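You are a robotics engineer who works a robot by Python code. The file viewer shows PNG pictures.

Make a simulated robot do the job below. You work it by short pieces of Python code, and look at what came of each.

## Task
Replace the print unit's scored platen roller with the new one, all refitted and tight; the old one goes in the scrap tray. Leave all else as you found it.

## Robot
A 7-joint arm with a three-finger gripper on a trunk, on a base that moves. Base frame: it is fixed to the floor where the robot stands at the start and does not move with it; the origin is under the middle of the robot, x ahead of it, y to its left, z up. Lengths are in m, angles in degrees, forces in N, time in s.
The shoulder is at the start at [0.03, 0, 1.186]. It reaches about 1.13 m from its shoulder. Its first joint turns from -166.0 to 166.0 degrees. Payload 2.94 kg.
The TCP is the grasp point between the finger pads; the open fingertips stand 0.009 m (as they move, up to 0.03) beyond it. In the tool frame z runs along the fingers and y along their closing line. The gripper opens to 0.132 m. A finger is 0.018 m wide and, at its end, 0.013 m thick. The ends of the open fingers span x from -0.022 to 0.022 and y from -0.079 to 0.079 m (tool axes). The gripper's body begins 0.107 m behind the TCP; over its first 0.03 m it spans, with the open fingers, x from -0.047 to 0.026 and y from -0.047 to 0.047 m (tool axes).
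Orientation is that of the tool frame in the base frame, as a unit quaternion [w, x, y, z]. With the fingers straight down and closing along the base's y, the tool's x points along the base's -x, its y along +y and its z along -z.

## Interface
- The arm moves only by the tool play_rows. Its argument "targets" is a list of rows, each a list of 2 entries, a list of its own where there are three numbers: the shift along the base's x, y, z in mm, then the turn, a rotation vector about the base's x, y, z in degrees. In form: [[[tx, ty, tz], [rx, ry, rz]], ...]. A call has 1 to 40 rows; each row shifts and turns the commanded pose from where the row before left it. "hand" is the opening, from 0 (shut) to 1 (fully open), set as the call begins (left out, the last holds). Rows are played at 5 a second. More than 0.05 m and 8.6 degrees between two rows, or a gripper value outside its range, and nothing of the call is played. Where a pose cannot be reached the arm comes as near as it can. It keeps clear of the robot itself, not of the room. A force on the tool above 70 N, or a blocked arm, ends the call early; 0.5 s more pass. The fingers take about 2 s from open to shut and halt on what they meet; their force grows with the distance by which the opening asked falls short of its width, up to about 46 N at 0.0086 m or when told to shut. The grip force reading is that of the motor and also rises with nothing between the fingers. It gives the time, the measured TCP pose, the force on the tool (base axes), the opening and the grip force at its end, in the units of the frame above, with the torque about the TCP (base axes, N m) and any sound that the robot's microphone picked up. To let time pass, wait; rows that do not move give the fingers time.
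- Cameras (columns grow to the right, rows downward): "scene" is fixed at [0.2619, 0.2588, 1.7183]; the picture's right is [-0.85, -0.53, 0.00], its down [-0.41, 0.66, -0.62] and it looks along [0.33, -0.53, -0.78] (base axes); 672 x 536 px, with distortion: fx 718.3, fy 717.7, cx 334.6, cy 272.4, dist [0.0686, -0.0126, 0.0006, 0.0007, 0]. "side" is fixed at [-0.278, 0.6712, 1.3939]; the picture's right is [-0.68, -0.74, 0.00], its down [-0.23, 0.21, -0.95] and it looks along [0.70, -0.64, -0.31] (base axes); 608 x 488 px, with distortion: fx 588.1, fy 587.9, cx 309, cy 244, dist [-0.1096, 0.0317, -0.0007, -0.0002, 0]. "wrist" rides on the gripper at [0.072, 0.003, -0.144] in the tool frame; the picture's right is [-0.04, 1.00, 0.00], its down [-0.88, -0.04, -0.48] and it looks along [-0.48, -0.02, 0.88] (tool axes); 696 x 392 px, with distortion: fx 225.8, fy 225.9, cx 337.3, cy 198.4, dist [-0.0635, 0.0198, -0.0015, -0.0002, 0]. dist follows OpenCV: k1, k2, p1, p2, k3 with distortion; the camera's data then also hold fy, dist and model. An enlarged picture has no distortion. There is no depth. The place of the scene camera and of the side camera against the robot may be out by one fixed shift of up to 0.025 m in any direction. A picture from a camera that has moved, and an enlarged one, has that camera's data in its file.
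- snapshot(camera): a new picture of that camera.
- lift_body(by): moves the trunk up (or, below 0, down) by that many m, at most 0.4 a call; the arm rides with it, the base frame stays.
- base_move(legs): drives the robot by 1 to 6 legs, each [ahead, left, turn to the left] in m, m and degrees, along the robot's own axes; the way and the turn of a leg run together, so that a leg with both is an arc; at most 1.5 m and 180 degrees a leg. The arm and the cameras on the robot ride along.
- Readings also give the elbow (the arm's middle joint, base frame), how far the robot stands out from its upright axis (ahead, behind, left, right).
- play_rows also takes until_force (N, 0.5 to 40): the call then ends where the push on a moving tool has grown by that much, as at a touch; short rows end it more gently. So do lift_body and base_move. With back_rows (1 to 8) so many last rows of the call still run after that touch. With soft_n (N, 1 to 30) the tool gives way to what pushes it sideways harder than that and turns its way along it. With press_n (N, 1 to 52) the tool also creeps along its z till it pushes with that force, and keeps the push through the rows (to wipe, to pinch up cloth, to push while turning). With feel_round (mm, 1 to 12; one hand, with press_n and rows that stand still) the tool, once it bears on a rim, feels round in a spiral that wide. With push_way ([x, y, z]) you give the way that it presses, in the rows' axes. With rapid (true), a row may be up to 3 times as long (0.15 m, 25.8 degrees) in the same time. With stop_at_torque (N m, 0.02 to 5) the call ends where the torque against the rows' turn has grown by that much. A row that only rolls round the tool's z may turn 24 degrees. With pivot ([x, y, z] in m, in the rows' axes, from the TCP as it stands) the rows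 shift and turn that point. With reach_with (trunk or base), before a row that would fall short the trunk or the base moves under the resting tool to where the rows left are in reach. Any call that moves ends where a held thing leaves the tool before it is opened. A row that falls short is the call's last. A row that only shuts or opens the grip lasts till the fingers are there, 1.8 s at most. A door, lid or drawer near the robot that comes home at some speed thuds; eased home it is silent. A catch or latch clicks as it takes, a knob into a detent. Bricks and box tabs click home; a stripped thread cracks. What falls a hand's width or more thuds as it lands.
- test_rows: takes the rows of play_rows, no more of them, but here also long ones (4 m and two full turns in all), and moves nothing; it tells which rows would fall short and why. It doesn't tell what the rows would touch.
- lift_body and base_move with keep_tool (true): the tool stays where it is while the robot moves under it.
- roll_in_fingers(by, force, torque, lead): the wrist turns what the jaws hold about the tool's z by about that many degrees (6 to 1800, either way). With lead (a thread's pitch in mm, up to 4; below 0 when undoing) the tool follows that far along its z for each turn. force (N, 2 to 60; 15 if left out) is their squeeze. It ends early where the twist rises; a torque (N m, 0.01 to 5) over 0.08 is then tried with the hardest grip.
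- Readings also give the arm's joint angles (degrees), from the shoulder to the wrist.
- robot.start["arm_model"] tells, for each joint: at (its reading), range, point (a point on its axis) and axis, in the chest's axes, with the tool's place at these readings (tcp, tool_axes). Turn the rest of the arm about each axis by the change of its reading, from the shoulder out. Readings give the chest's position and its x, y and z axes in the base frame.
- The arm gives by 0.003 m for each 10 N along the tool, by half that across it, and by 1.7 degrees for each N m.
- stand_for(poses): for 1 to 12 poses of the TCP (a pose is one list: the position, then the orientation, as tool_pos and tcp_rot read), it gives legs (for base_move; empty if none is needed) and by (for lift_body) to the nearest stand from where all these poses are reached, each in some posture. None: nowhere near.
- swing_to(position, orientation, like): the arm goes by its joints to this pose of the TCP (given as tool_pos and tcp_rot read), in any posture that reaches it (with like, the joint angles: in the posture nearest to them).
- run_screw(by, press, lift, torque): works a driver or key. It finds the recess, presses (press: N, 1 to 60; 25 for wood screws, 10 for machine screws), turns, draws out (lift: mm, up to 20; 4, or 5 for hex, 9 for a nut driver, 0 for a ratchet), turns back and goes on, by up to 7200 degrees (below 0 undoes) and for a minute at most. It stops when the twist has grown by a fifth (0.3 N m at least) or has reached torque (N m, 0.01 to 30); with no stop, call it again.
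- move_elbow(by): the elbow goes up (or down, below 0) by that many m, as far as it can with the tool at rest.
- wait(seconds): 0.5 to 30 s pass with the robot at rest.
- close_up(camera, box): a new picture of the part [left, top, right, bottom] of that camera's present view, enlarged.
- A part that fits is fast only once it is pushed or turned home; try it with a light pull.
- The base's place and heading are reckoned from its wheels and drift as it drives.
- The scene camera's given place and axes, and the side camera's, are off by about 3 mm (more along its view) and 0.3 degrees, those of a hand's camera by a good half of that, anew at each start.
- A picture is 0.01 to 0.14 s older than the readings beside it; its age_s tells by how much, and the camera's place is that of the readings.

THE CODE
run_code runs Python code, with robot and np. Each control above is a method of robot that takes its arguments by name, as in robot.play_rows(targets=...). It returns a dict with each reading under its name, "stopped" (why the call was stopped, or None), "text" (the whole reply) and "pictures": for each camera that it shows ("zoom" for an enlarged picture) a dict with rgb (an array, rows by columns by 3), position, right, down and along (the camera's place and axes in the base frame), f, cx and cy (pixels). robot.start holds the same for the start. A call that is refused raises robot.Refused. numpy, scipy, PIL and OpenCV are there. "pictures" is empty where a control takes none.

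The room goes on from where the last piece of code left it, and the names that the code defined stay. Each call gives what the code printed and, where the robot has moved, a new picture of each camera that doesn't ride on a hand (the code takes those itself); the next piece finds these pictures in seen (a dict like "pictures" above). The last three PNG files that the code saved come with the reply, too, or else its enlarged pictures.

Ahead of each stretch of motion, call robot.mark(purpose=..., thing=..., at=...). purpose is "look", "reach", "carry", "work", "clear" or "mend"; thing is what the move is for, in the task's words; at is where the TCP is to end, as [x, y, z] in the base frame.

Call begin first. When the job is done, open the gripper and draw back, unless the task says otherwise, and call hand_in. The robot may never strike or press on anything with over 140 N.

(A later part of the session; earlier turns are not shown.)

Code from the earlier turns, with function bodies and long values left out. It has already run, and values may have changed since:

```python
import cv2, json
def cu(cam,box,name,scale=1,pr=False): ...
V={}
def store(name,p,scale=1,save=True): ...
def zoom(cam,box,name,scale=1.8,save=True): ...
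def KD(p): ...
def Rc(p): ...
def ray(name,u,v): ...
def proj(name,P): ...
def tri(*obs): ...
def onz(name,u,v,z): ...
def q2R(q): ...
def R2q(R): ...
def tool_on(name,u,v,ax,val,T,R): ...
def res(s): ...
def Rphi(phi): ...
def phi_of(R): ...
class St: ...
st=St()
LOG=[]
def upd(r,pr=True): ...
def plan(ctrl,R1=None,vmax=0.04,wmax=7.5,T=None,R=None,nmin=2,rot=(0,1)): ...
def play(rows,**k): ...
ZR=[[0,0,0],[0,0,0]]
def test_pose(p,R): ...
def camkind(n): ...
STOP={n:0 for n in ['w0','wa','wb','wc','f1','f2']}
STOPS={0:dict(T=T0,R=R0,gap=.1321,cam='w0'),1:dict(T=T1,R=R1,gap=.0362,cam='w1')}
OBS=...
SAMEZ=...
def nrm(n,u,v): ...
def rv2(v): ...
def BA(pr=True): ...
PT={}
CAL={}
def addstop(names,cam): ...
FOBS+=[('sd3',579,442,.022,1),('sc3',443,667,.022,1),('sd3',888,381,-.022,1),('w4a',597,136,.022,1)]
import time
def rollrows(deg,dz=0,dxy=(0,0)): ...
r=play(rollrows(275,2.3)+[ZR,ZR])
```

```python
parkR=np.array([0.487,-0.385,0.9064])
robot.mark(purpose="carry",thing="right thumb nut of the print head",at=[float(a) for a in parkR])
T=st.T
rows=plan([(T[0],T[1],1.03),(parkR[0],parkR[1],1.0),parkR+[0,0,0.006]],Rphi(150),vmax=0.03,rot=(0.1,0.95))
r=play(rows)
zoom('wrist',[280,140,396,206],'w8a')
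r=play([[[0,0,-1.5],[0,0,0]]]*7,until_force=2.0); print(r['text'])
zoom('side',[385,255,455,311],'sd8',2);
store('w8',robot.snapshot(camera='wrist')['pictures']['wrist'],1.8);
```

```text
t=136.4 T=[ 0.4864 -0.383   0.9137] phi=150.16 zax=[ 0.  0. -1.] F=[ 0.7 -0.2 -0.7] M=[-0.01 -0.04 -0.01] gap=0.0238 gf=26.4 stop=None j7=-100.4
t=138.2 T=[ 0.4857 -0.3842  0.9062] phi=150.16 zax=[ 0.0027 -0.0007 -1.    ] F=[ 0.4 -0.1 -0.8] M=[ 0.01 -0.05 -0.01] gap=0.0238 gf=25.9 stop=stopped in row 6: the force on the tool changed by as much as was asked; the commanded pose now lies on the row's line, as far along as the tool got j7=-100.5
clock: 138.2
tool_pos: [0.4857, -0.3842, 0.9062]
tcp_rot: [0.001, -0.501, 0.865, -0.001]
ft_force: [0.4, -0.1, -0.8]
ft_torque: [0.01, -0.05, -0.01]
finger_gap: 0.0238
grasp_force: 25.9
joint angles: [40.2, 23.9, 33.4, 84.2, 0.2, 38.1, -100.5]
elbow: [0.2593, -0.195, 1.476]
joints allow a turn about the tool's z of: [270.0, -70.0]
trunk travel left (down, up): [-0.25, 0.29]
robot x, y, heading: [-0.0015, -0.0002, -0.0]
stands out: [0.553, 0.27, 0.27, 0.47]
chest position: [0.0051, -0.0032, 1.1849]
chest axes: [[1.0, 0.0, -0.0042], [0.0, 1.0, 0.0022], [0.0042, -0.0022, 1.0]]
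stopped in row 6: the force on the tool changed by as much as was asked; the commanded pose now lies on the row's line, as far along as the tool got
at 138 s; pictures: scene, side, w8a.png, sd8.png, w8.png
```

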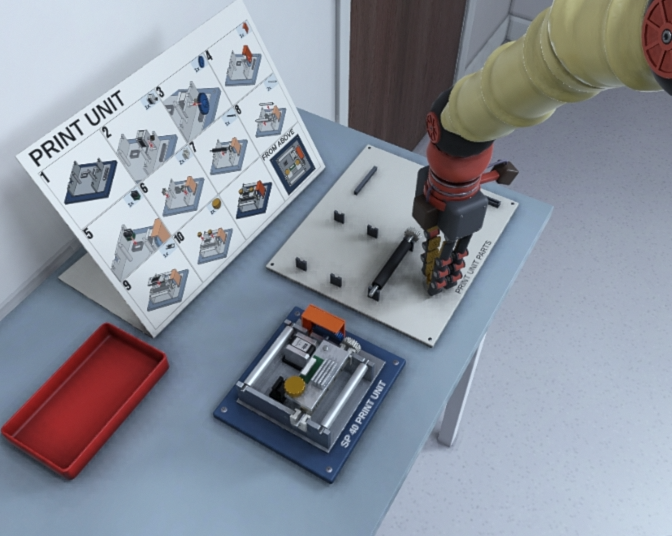

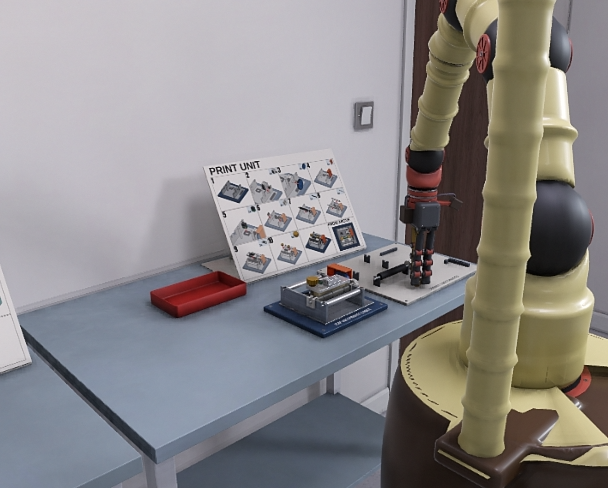

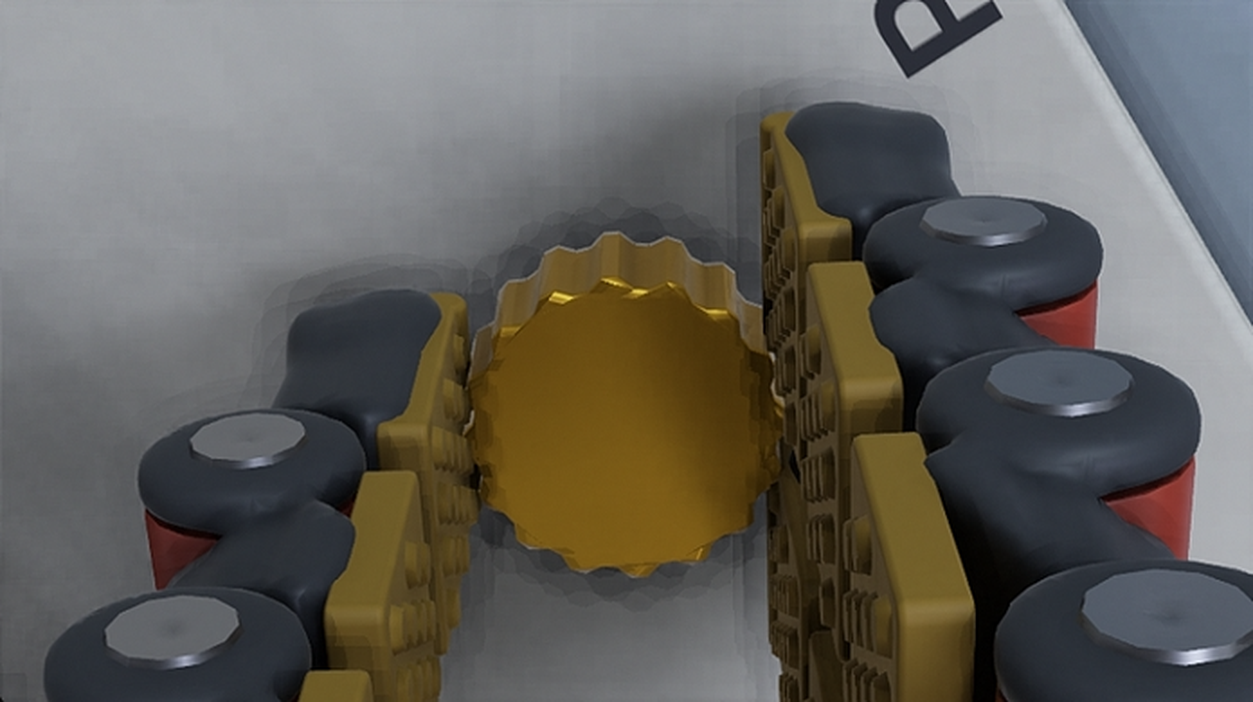

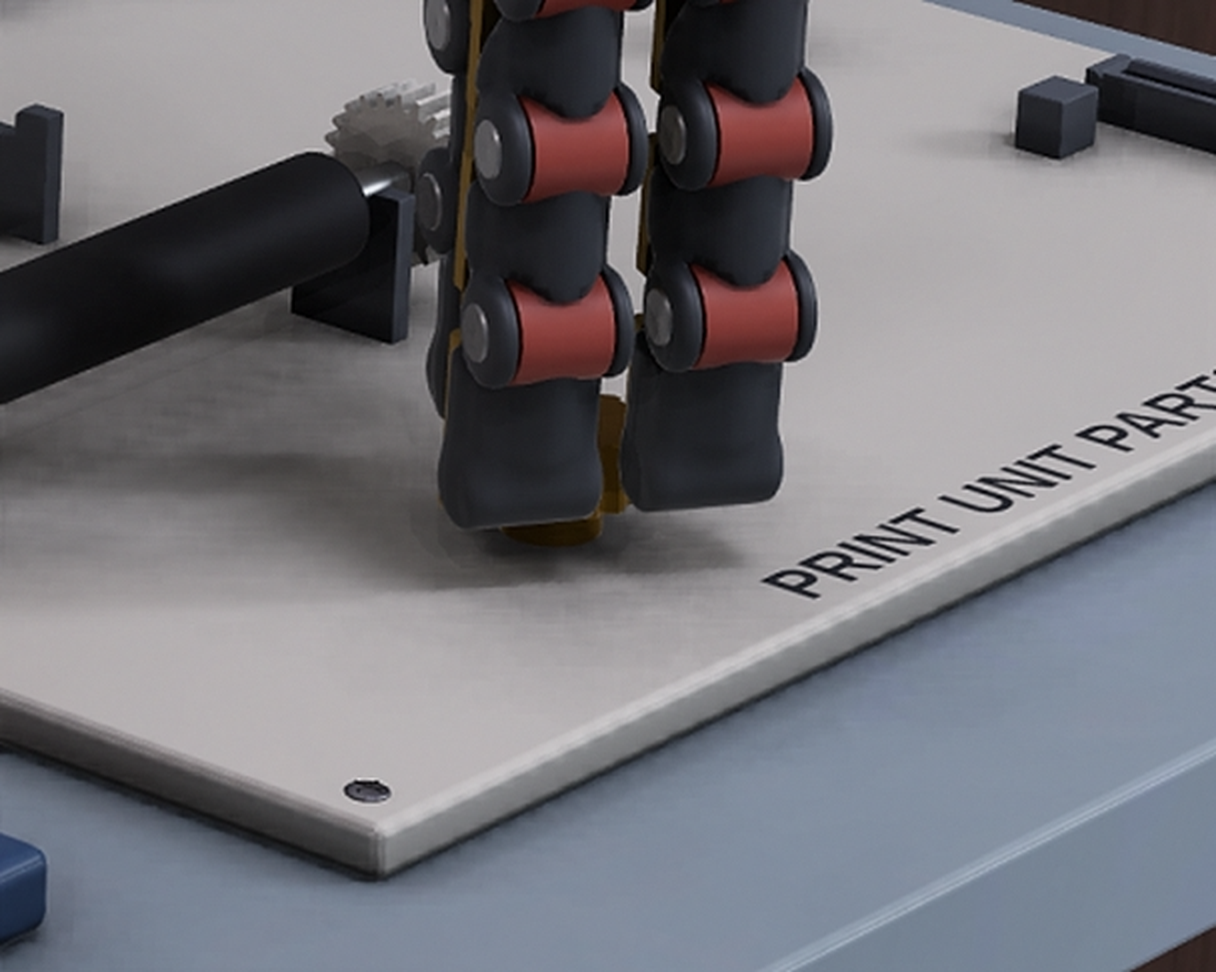

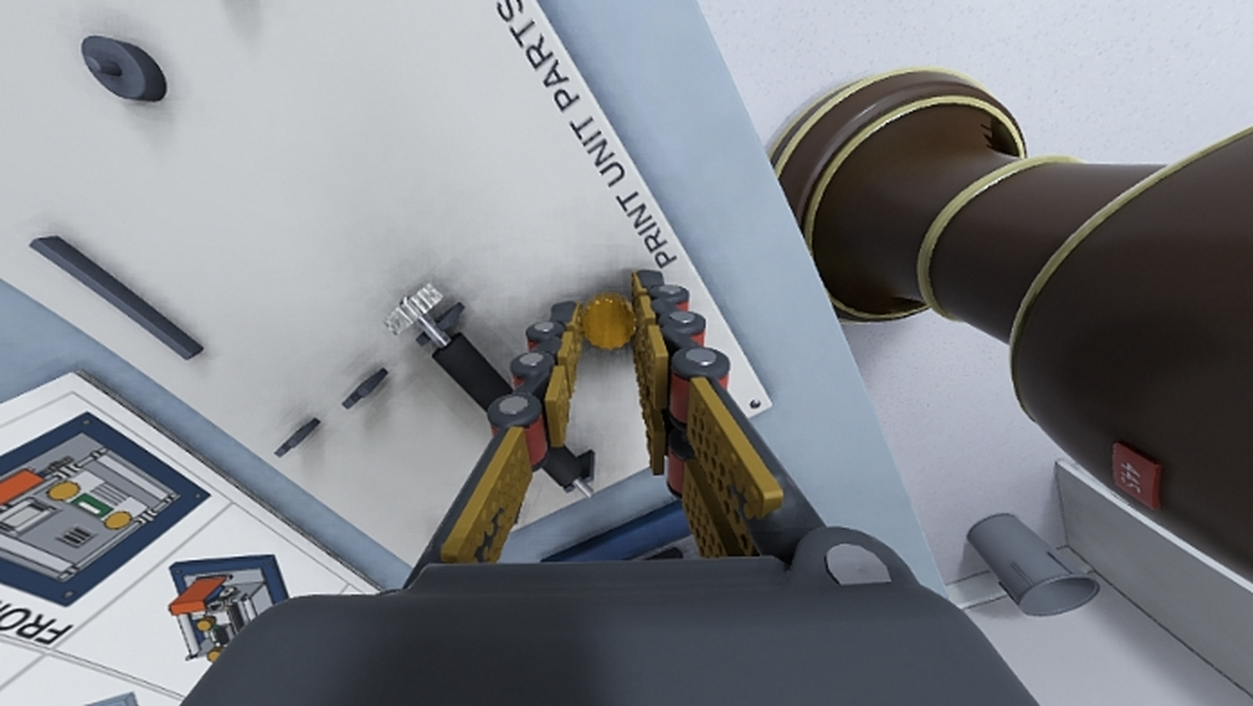

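```python
TparkR=st.T.copy()
zoom('wrist',[190,140,306,230],'w8b'); zoom('wrist',[5,120,125,210],'w8c'); zoom('wrist',[290,205,440,290],'w8d')
k8=addstop(['w8','w8b','w8c','w8d','sd8'],'w8')
def logstop(t,names,cam):
    l=[l for l in LOG if l['clock']==t][0]
    k=max(STOPS)+1; STOPS[k]=dict(T=np.array(l['tool_pos']),R=q2R(l['tcp_rot']),gap=l['finger_gap'],cam=cam)
    for n in names: STOP[n]=k
    return k
k6=logstop(51.4,['w6a','sd5'],'w6a'); k7=logstop(125.8,['w7a','sd6'],'w7a')
for n,o in [('pcbFR',('w6a',776,203)),('pcbBR',('w6a',829,367)),('connFR',('w6a',888,267)),('hsBR',('w6a',795,193)),('hsFR',('w6a',741,21)),('headFR',('w6a',381,58)),
            ('pcbBR',('w7a',457,430)),('hsBR',('w7a',635,615)),('mot1',('w7a',335,146)),('mot1',('w6a',678,600))][:-2]: OBS[n].append(o)
FOBS+=[('w6a',976,110,.022,1),('w6a',972,344,.004,1),('w6a',250,305,.009,-1),('w6a',276,514,-.009,-1),('sd5',620,546,.022,1),('sd5',964,435,.009,-1),('sd5',888,385,-.009,-1)]
OBS['cover']=[('u_sc',880,142),('u_sd2',866,292)]
BA()
for s in (k6,k7):
    T,R,tz=CAL['tp'][s]; print('nut in tool',R.T@(PT['nutR']-T)*1000,'tip z',T[2]-tz,'hs',PT['hsBR'][2],R[:,2])
```

```text
cost 101.295584368253 shift [ 0.0046 -0.0089 -0.0089] wrist [ 0.0735  0.0039 -0.1421] [ 0.08   -0.1663 -0.0086] inset,gap [0.     0.0001]
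stop 0 [ 0.1786 -0.4659  1.0459] [ 0.4382 -0.0542 -0.3964] [ 0.0145  0.0089 -0.0467] tip 0.008672033497345452
stop 1 [ 0.539  -0.1735  1.0056] [ 0.7887 -0.8532  0.3536] [-0.0665  0.0626  0.0885] tip 0.03027591327853415
stop 2 [ 0.5397 -0.1682  0.9734] [-0.116   1.0049  0.5139] [-0.0359 -0.0007  0.0195] tip 0.03040374797307759
stop 3 [ 0.5394 -0.1697  0.9757] [ 0.1196  0.4928 -0.0415] [-0.071  -0.0607  0.0609] tip 0.026917227221465414
stop 4 [ 0.4863 -0.3837  0.9065] [0.5654 0.4593 0.2898] [-0.0004  0.1214  0.0689] tip 0.029
stop 5 [ 0.5391 -0.169   0.9741] [ 0.0084 -0.1164 -0.711 ] [-0.0779 -0.1216  0.044 ] tip 0.02964550886563809
stop 6 [ 0.5409 -0.1697  0.9777] [-0.7257  0.3067  0.0616] [0.0548 0.1467 0.0161] tip 0.029
big [('hsFR', 'w6a', array([ -5.8, -20. ])), ('pcbFL', 'u_sd2', array([-1.6,  3.8])), ('connFR', 'sc3', array([3.4, 3.9])), ('connFR', 'w6a', array([ 0.4, 13.5]))]
fing [ 0.7 -0.2  0.3  1.6  1.9 -2.6  2.  -1.6  1.6  1.6  0.6  0.5  1.1 -1.7 -1.   1.7  1.4 -3.5 -0.9 -0.7 -2.2 -1.1 -0.5  0.9 -0.6  0.5 -1.1  0.4  0.1
  1.9 -1.1 -2.6 -2.1  0.8  0.1 -0.9  2.5 -1.   1.4 -4.1  0.6  1.8  0.3  1.1  0.3  1.9 -0.3  0.7 -1.   1.7 -2.6 -2.  -0.9  0.3  0.5  0.5 -1.2 -1.2
 -0.4 -0.4 10.3 -1.8  4.8 -2.7  2.2 -8.5  4.4 -0.5  4.6  0.8  4.7 -3.6 -1.1 -3.  -0.8  2. ]
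nut in tool [-1.6141  0.422  27.2606] tip z 0.9444435307784241 hs 0.9428570792969018 [-0.0016  0.0011 -1.    ]
nut in tool [-0.4399 -0.1951 30.8402] tip z 0.948661626545599 hs 0.9428570792969018 [-0.0016  0.0072 -1.    ]
at 138 s; pictures: w8b.png, w8c.png, w8d.png
```

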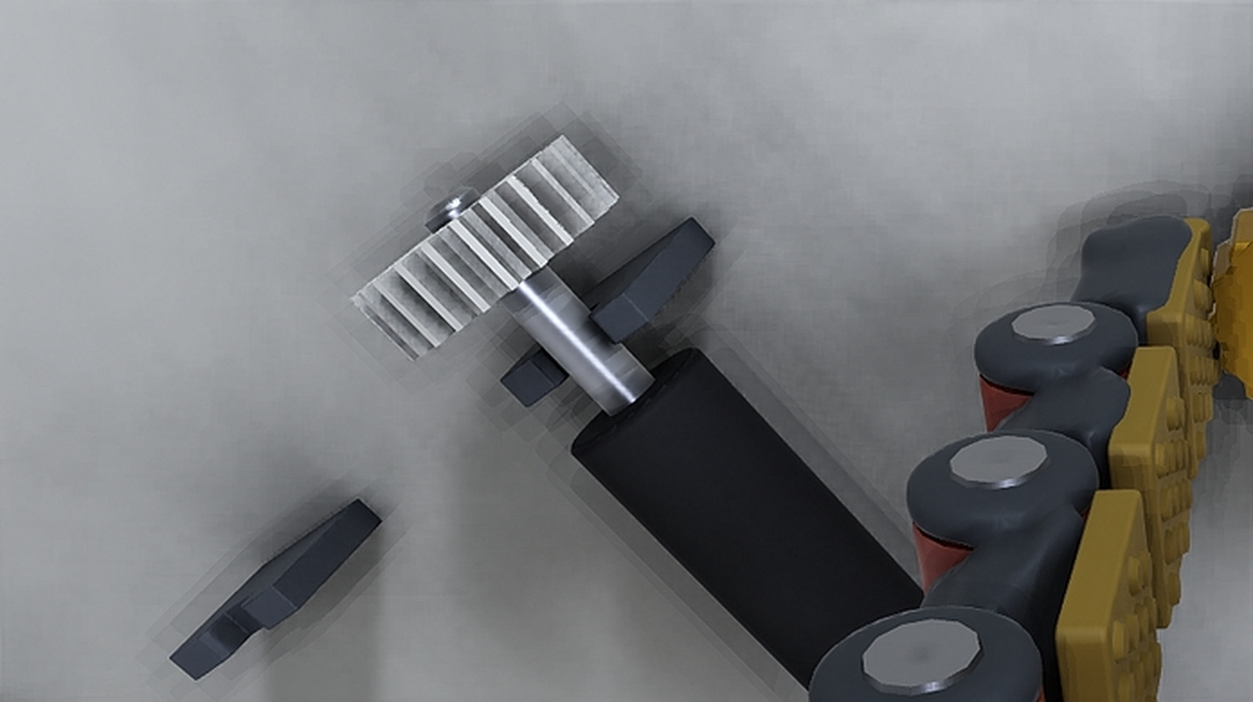

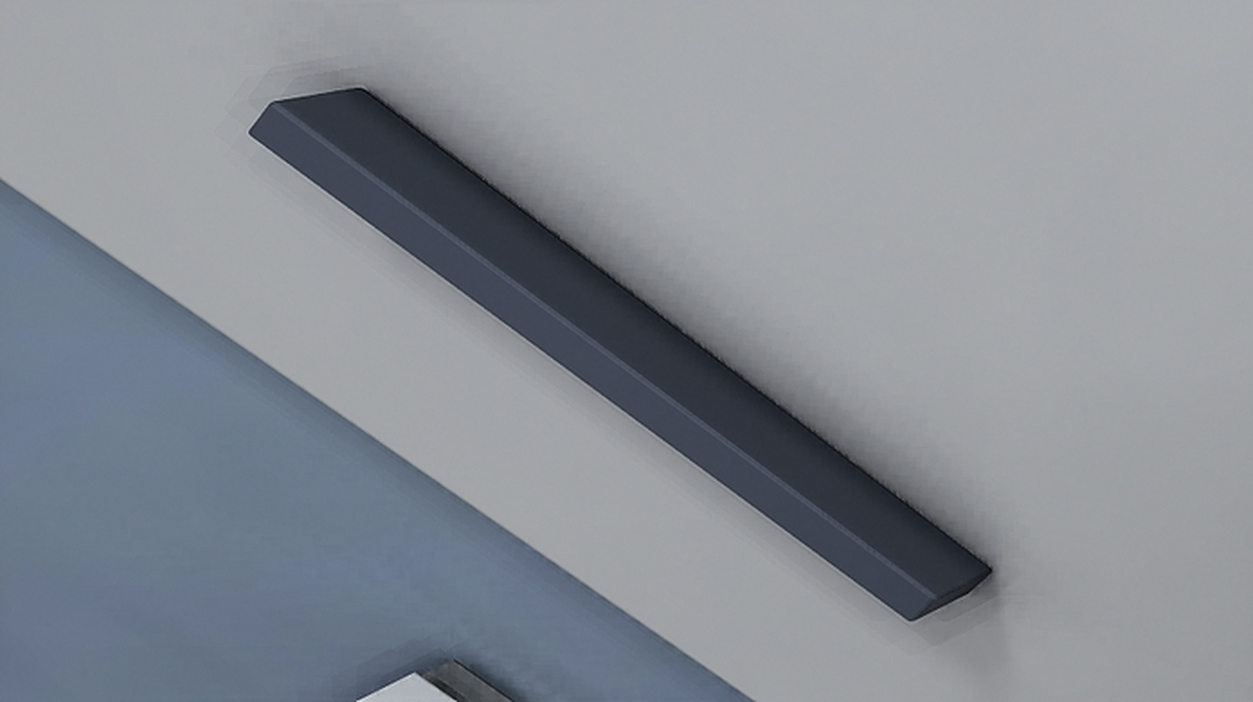

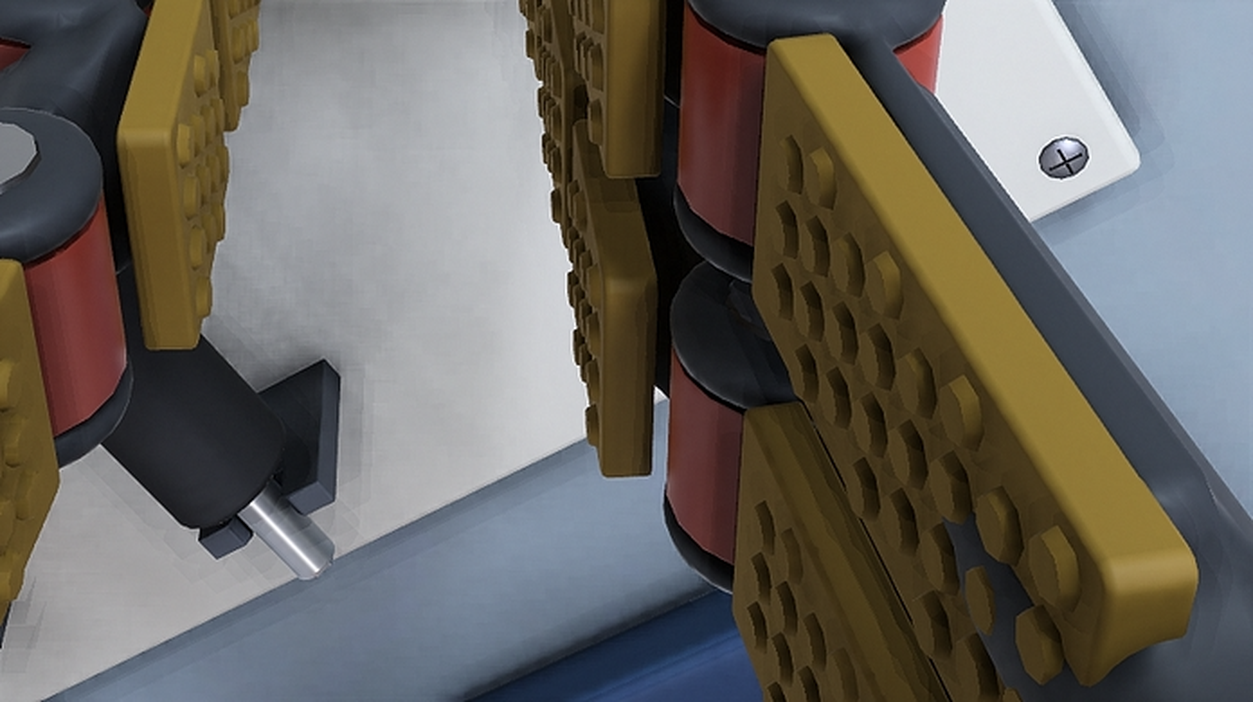

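```python
OBS['hsFR']=[o for o in OBS['hsFR'] if o[0]!='w6a']; OBS['connFR']=[o for o in OBS['connFR'] if o[0]!='w6a']
FOBS=[o for o in FOBS if o[:3]!=('w4a',597,136)]
robot.mark(purpose="clear",thing="right thumb nut of the print head",at=[float(st.T[0]),float(st.T[1]),0.93])
r=play([ZR],hand=0.27)
hov=np.array([PT['nutL'][0],PT['nutL'][1]-0.002,0.988])
robot.mark(purpose="reach",thing="left thumb nut of the print head",at=[float(a) for a in hov])
T=st.T
rows=plan([(T[0],T[1],1.03),(0.5,-0.25,1.02),(hov[0],hov[1],1.03),hov],Rphi(90),vmax=0.035,rot=(0.12,0.95))
r=play(rows)
zoom('wrist',[280,130,396,196],'w9a'); zoom('side',[280,245,350,301],'sd9',2); zoom('scene',[410,250,470,300],'sc9');
```

```text
t=138.9 T=[ 0.4859 -0.3842  0.9064] phi=150.16 zax=[ 0.0007  0.0027 -1.    ] F=[-0.8  0.6  0.2] M=[ 0.01  0.01 -0.01] gap=0.0356 gf=0.0 stop=None j7=-100.5
t=142.3 T=[ 0.5398 -0.096   0.9884] phi=89.89 zax=[-0.002 -0.004 -1.   ] F=[0.2 0.7 0.8] M=[-0.02  0.07  0.03] gap=0.035 gf=0.1 stop=None j7=-10.1
at 142 s; pictures: scene, side, w9a.png, sd9.png, sc9.png
```

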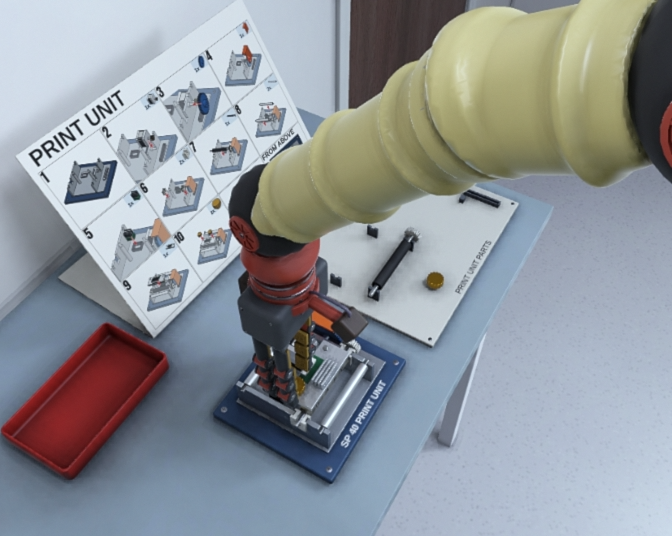

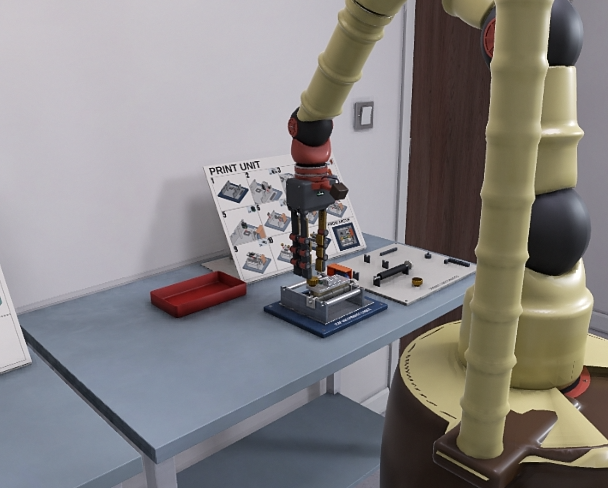

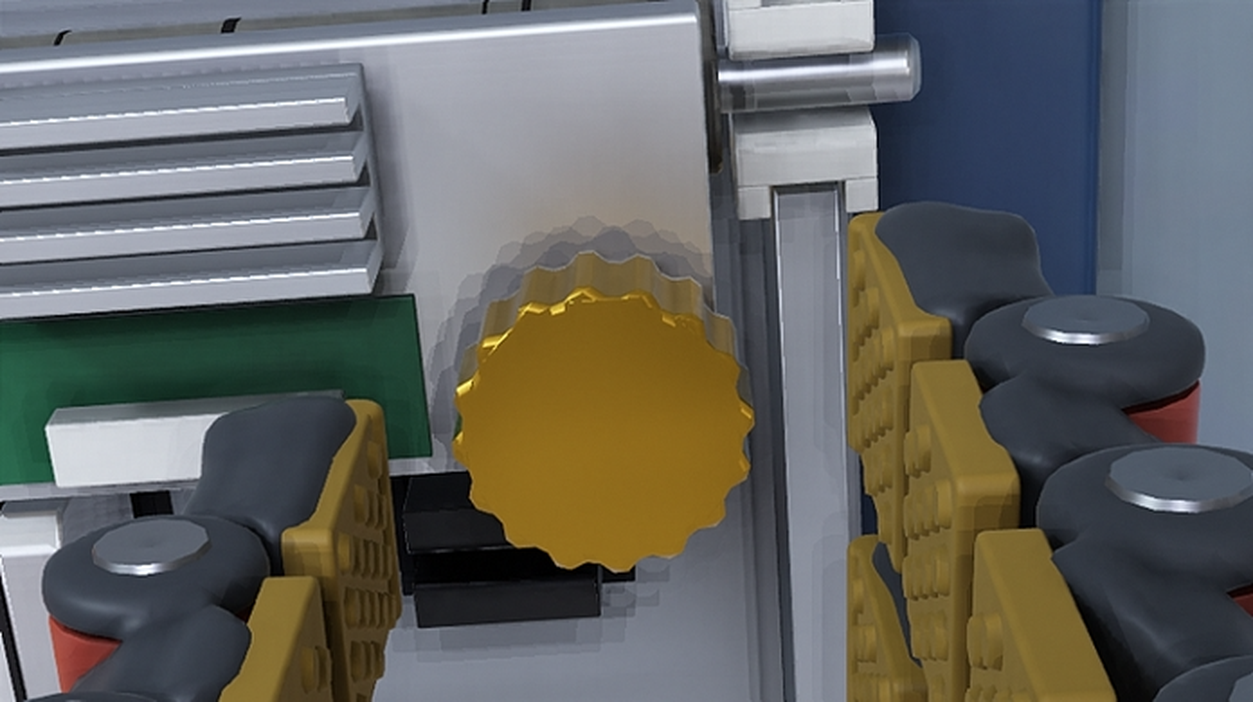

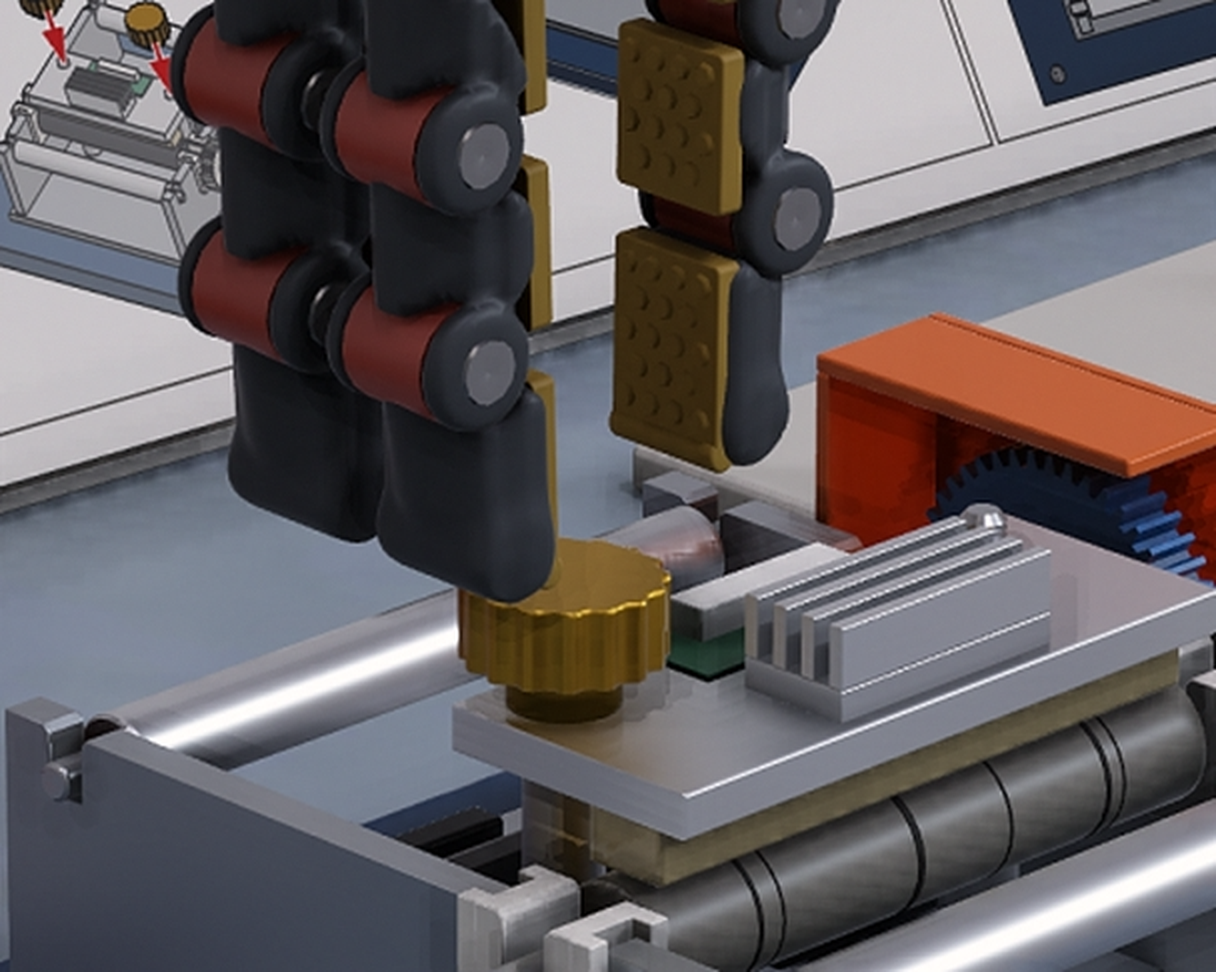

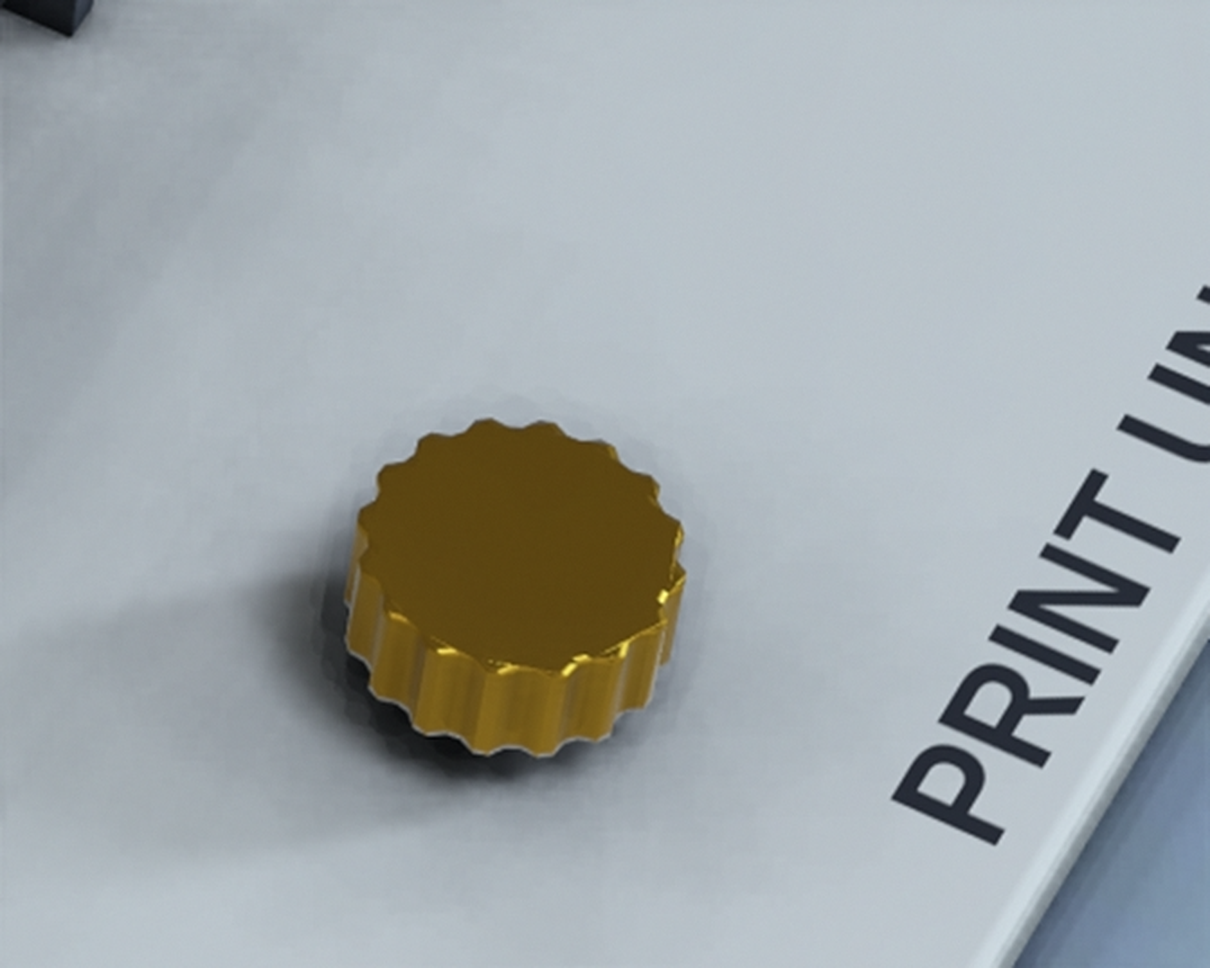

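```python
k9=addstop(['w9a','sd9'],'w9a')
for n,o in [('nutL',('w9a',603.5,429.5)),('pcbFL',('w9a',414,294)),('hsBL',('w9a',372,292)),('hsFL',('w9a',347,97)),('bushLob',('w9a',879,207))]: OBS[n].append(o)
FOBS+=[('sd9',717,473,.009,-1),('sd9',610,429,-.009,-1),('w9a',850,217,.022,1),('w9a',384,404,.009,-1),('w9a',402,612,-.009,-1)]
# board points seen from the parking stop
OBS['brdFL']+=[('w8d',1063,158),('sd8',367,790)]
OBS['barLF']=[('pa',131,451),('p_sd',280,290),('w8c',934,598)]
OBS['barLB']=[('pa',98,440),('p_sd',269,286),('w8c',910,622)]
OBS['barRF']=[('pa',350,180),('p_sd',406,243),('w8c',272,102)]
OBS['barRB']=[('pa',320,167),('w8c',247,133)]
OBS['barLFb']=[('pa',130,485),('p_sd',280,307),('w8c',993,571)]
OBS['crRft']=[('pb',859,281),('w8b',620,343)]
OBS['crRfb']=[('pb',836,396),('w8b',716,243),('sd8',395,343)]
OBS['crLfb']=[('pb',468,931),('w8d',340,378),('p_sd',265,545)]
SAMEZ+=[['barLF','barLB','barRF','barRB']]
BA()
T,R,tz=CAL['tp'][k9]; print('nut in tool',R.T@(PT['nutL']-T)*1000,'tip z',T[2]-tz,'hs',PT['hsBL'][2],R[:,2])
for k,v in PT.items(): print(k,v)
```

```text
cost 94.76405655622192 shift [ 0.0032 -0.009  -0.0075] wrist [ 0.0735  0.004  -0.1423] [ 0.1351 -0.1548 -0.0103] inset,gap [0.     0.0002]
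stop 0 [ 0.1785 -0.4659  1.0459] [ 0.2925 -0.0919 -0.3552] [ 0.0209  0.0236 -0.0414] tip 0.008625097238130972
stop 1 [ 0.5389 -0.1737  1.0055] [ 0.6876 -1.0607  0.3388] [-0.0733  0.0729  0.1635] tip 0.030255864382092323
stop 2 [ 0.5395 -0.1684  0.9734] [-0.2577  0.8333  0.5041] [-0.0434  0.0145  0.0422] tip 0.030427541159071043
stop 3 [ 0.5393 -0.1699  0.9758] [-0.0166  0.3412  0.0828] [-0.0643 -0.0479  0.0804] tip 0.027149093242985506
stop 4 [ 0.4866 -0.3834  0.9065] [0.9224 0.7536 0.2754] [ 0.0296  0.0636 -0.0047] tip 0.029
stop 5 [ 0.5391 -0.1691  0.9739] [-0.0425 -0.2338 -0.8932] [-0.0977 -0.0818  0.0381] tip 0.029544550683722127
stop 6 [ 0.5407 -0.1699  0.9776] [-0.8934  0.1396  0.0084] [0.0472 0.1523 0.0209] tip 0.029
stop 7 [ 0.5398 -0.0961  0.9882] [-0.0287 -0.0604 -0.2074] [ 0.0523 -0.1525  0.025 ] tip 0.03023387527809547
big [('nutL', 'w1b', array([-2.3,  4.6])), ('nutL', 'w9a', array([2. , 3.6])), ('crRft', 'pb', array([ -2.7, -12.5]))]
fing [ 0.8 -0.4  0.2  1.3  2.  -2.6  2.  -1.9  1.5  1.9  0.4  0.3  1.1 -1.3  0.1  1.6  2.5 -3.6  0.2 -1.2 -3.3 -1.5 -1.5  0.6 -0.4  0.6 -0.9  0.5  0.4
  1.8 -0.9 -2.7 -2.2  0.1 -0.1 -1.5  2.3 -1.5  1.3 -4.5  0.5  1.4  0.4  1.   0.2  2.1 -0.3  1.2  0.   1.5 -3.5 -2.6 -1.8 -0.3 -0.1  0.7 -1.9 -0.8
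 -1.   0.1  5.9 -2.4  3.3 -8.1  3.4 -0.6  3.6  0.9  2.9 -3.3 -1.3 -2.8 -0.8  2.2 -4.8 -3.1 -2.1  1.2 -4.   0.1 -0.5 -1.7  1.9  0.4]
nut in tool [ 1.2901 -1.1301 41.5053] tip z 0.957958735780978 hs 0.9427944945023893 [ 0.0007 -0.0031 -1.    ]
nutL [ 0.5385 -0.0973  0.9467]
nutR [ 0.5406 -0.1692  0.9467]
headFL [ 0.5085 -0.0884  0.9303]
headFR [ 0.5113 -0.1802  0.9301]
headBL [ 0.5472 -0.0874  0.93  ]
hsFL [ 0.5111 -0.1163  0.9428]
hsFR [ 0.5122 -0.152   0.9429]
hsBR [ 0.5277 -0.1517  0.9429]
hsBL [ 0.5268 -0.1159  0.9428]
connFL [ 0.5392 -0.1205  0.9359]
pcbFL [ 0.531  -0.1138  0.9314]
pcbFR [ 0.532  -0.1536  0.9312]
pcbBR [ 0.5469 -0.1532  0.9312]
wallFLo [ 0.478  -0.0772  0.9144]
wallFLi [ 0.4781 -0.0829  0.9141]
bushLof [ 0.5079 -0.0728  0.9164]
bushLob [ 0.5296 -0.0722  0.9163]
cover [ 0.5392 -0.1937  0.9355]
scrFL [ 0.4643 -0.0574  0.8711]
scrBL [ 0.6223 -0.053   0.8711]
scrFR [ 0.4692 -0.2337  0.8711]
scrBR [ 0.6273 -0.2288  0.8711]
brdFL [ 0.4475 -0.2942  0.8668]
brdFR [ 0.4561 -0.5984  0.8668]
brdBR [ 0.7205 -0.5916  0.8668]
brdBL [ 0.7117 -0.2869  0.8668]
platenEnd [ 0.5186 -0.0684  0.9082]
guideEnd [ 0.4889 -0.0754  0.9083]
connFR [ 0.5399 -0.1464  0.9352]
mot1 [ 0.5672 -0.176   0.9097]
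mot2 [ 0.5894 -0.1758  0.9092]
mot3 [ 0.567  -0.1622  0.9092]
barLF [ 0.6794 -0.4807  0.8738]
barLB [ 0.685  -0.4803  0.8738]
barRF [ 0.6812 -0.5504  0.8738]
barRB [ 0.6868 -0.5503  0.8738]
barLFb [ 0.6791 -0.4803  0.8668]
crRft [ 0.5438 -0.4223  0.8944]
crRfb [ 0.5437 -0.4218  0.867 ]
crLfb [ 0.5411 -0.3118  0.8669]
at 142 s; pictures: none, as the robot has not moved
```

```python
OBS['crRft']=[('pb',859,281),('w8b',644,322)]
goal=np.array([0.5385,-0.0975,0.9740]); d=goal-T
robot.mark(purpose="reach",thing="left thumb nut of the print head",at=[float(a) for a in goal])
r=play(plan([st.T+[d[0],d[1],-0.005],st.T+d],vmax=0.006),hand=0.24)
zoom('wrist',[280,140,396,206],'w10a'); zoom('side',[280,245,350,301],'sd10',2);
```

```text
t=143.4 T=[ 0.538  -0.1007  0.9735] phi=89.77 zax=[-0.004 -0.004 -1.   ] F=[ 0.6  0.7 -1.1] M=[-0.01 -0.02  0.01] gap=0.032 gf=0.1 stop=None j7=-10.5
at 143 s; pictures: scene, side, w10a.png, sd10.png
```

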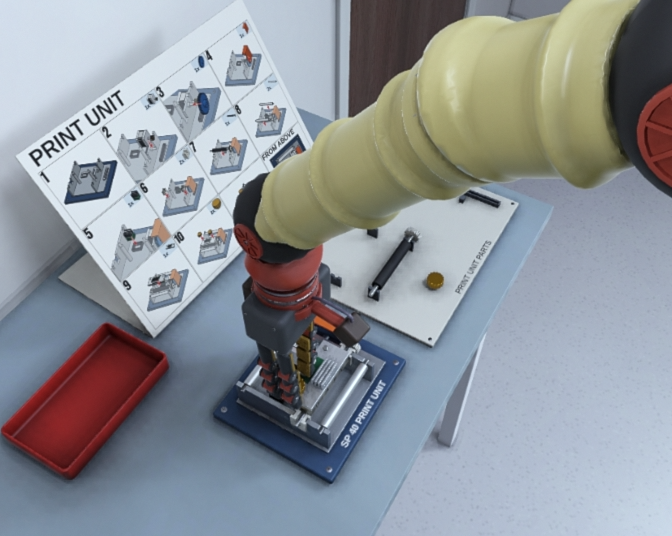

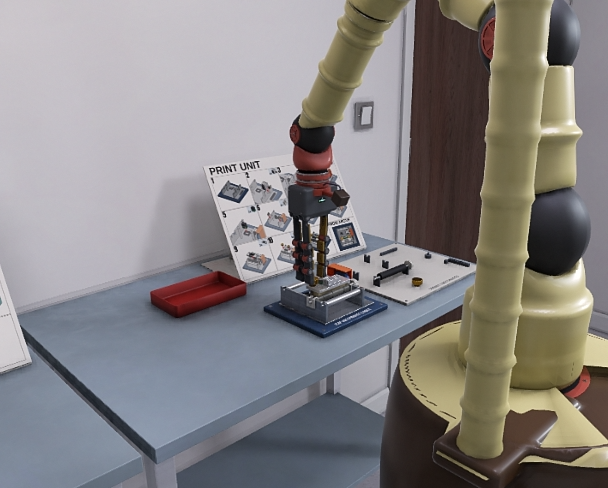

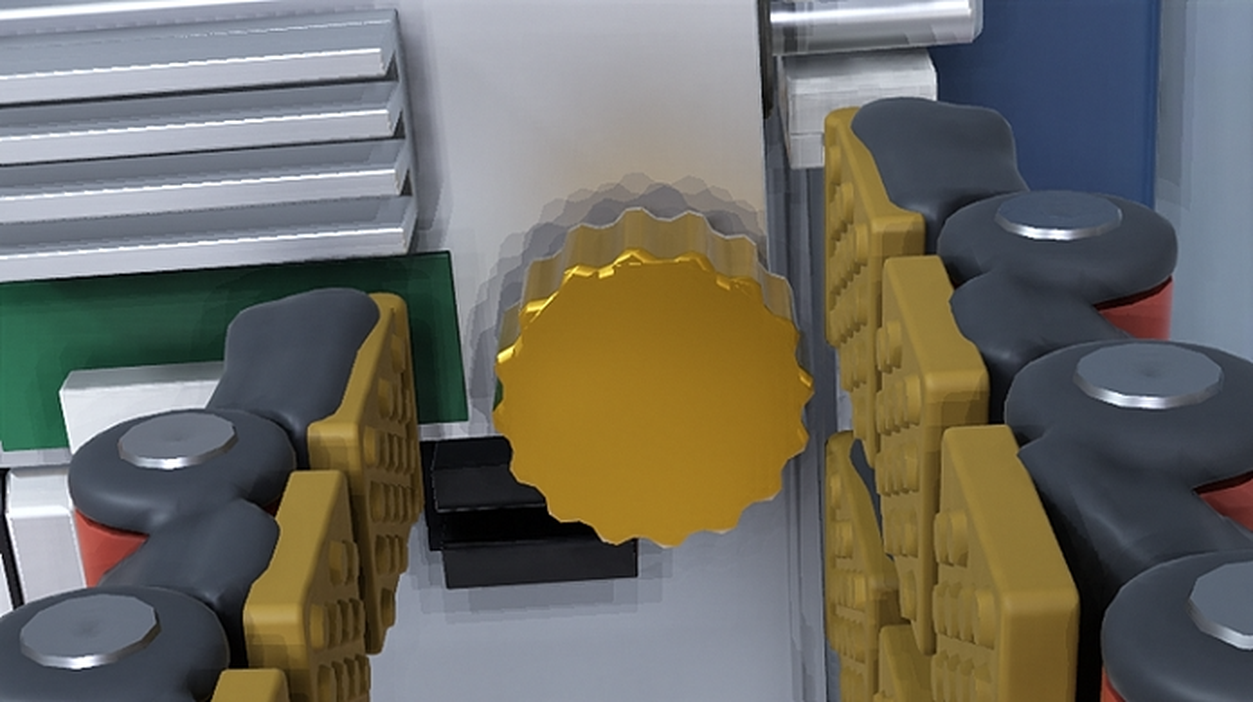

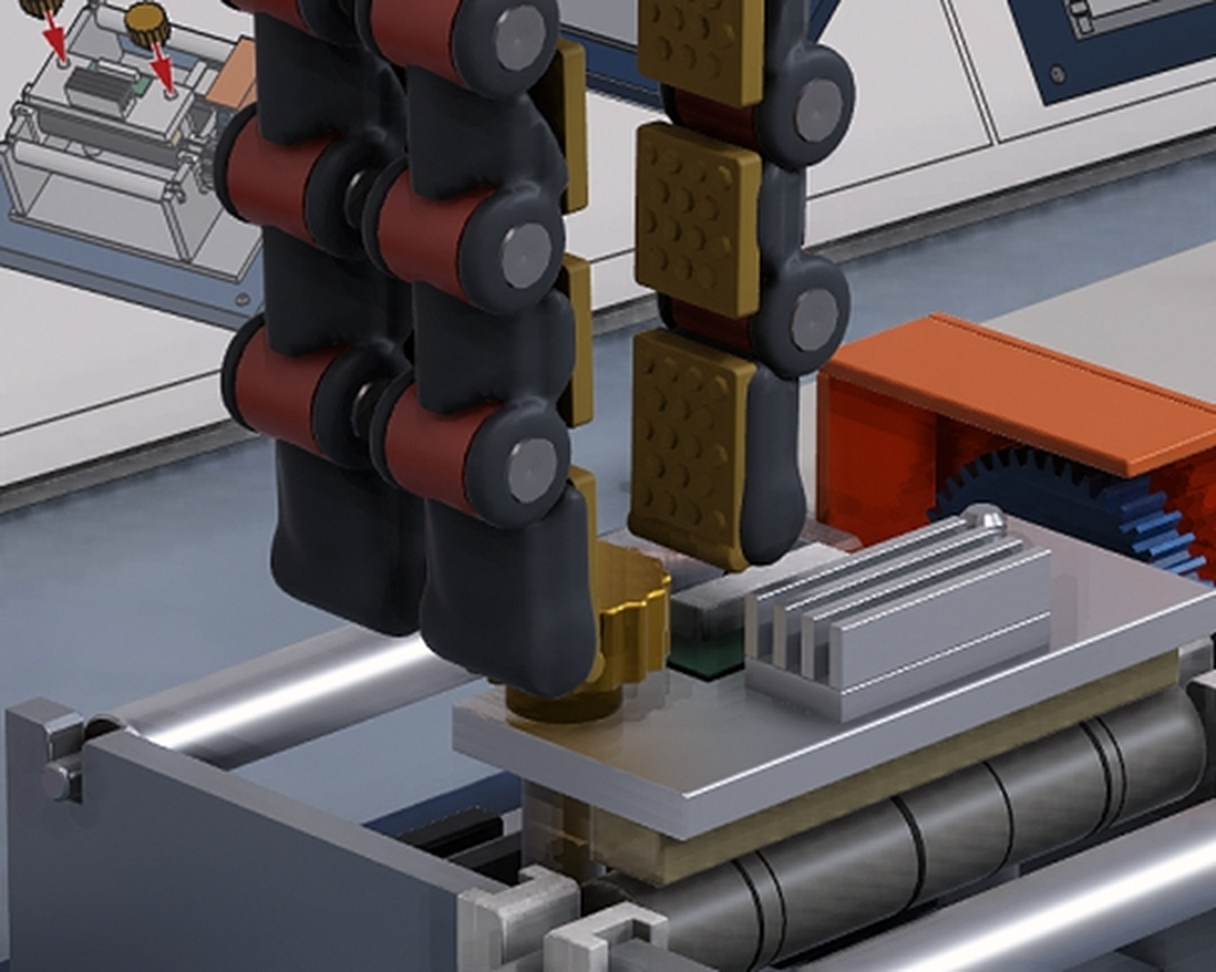

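```python
for l in LOG[-5:]: print(l['clock'],l['tool_pos'],l['joint angles'],l['chest position'],l['chest axes'][2])
r=robot.snapshot(camera='wrist'); print(r['text'])
a=V['w10a']['rgb'].astype(float); zoom('wrist',[280,140,396,206],'w10b',save=False); b=V['w10b']['rgb'].astype(float)
print(cv2.phaseCorrelate(a[:120,:250,1].copy(),b[:120,:250,1].copy()),V['w10a']['position'],V['w10b']['position'])
k10=addstop(['w10a','sd10'],'w10a')
for n,o in [('nutL',('w10a',655,398)),('pcbFL',('w10a',450,251)),('hsBL',('w10a',409,251)),('hsFL',('w10a',380,48))]: OBS[n].append(o)
FOBS+=[('sd10',736,571,.009,-1),('sd10',628,529,-.009,-1),('w10a',827,111,.022,1),('w10a',404,298,.009,-1),('w10a',421,506,-.009,-1)]
BA(False)
T,R,tz=CAL['tp'][k10]; print(T,'nut in tool',R.T@(PT['nutL']-T)*1000,'tip z',T[2]-tz,'hs',PT['hsBL'][2],R[:,2])
```

```text
136.4 [0.4864, -0.383, 0.9137] [40.1, 23.4, 33.2, 84.4, 0.1, 38.6, -100.4] [0.0052, -0.0032, 1.185] [0.0043, -0.0022, 1.0]
138.2 [0.4857, -0.3842, 0.9062] [40.2, 23.9, 33.4, 84.2, 0.2, 38.1, -100.5] [0.0051, -0.0032, 1.1849] [0.0042, -0.0022, 1.0]
138.9 [0.4859, -0.3842, 0.9064] [40.1, 24.0, 33.4, 84.1, 0.2, 38.2, -100.5] [0.005, -0.0032, 1.1849] [0.0041, -0.0022, 1.0]
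142.3 [0.5398, -0.096, 0.9884] [10.6, 8.3, 33.9, 97.1, -0.5, 40.5, -10.1] [0.0048, 0.0001, 1.1855] [0.0043, 0.0002, 1.0]
143.4 [0.538, -0.1007, 0.9735] [11.1, 9.2, 34.6, 97.0, -0.5, 39.1, -10.5] [0.0049, -0.0, 1.1855] [0.0044, 0.0002, 1.0]
taken
((0.0007103649171398274, -0.007532003493565753), 0.971119493231347) [ 0.4673 -0.0957  1.1186] [ 0.4673 -0.0957  1.1186]
[ 0.5387 -0.1     0.9747] nut in tool [ 0.3188  2.814  28.1382] tip z 0.9447512441726368 hs 0.9426874393952194 [-0.0032 -0.0039 -1.    ]
at 143 s; pictures: 106_zoom.png
```

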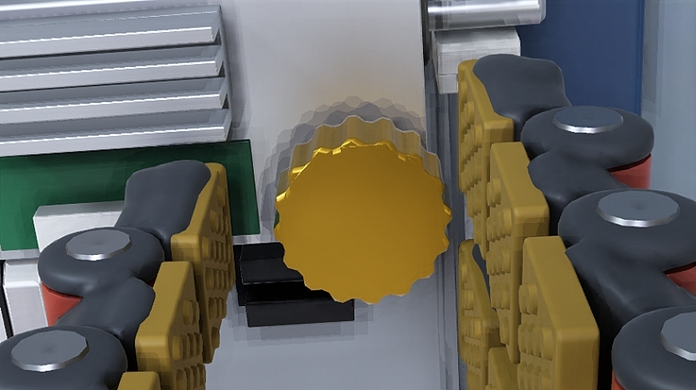

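```python
robot.mark(purpose="work",thing="left thumb nut of the print head",at=[0.5385,-0.0975,0.974])
r=play([[[-0.1,1.2,-0.6],[0,-0.08,0]],[[-0.1,1.2,-0.6],[0,-0.08,0]]])
zoom('wrist',[280,140,396,206],'w11a'); zoom('side',[280,245,350,301],'sd11',2);
```

```text
t=144.1 T=[ 0.5376 -0.0982  0.9733] phi=89.89 zax=[-0.002 -0.006 -1.   ] F=[-0.5  0.   1.2] M=[ 0.01 -0.01  0.  ] gap=0.032 gf=0.1 stop=None j7=-10.2
at 144 s; pictures: scene, side, w11a.png, sd11.png
```

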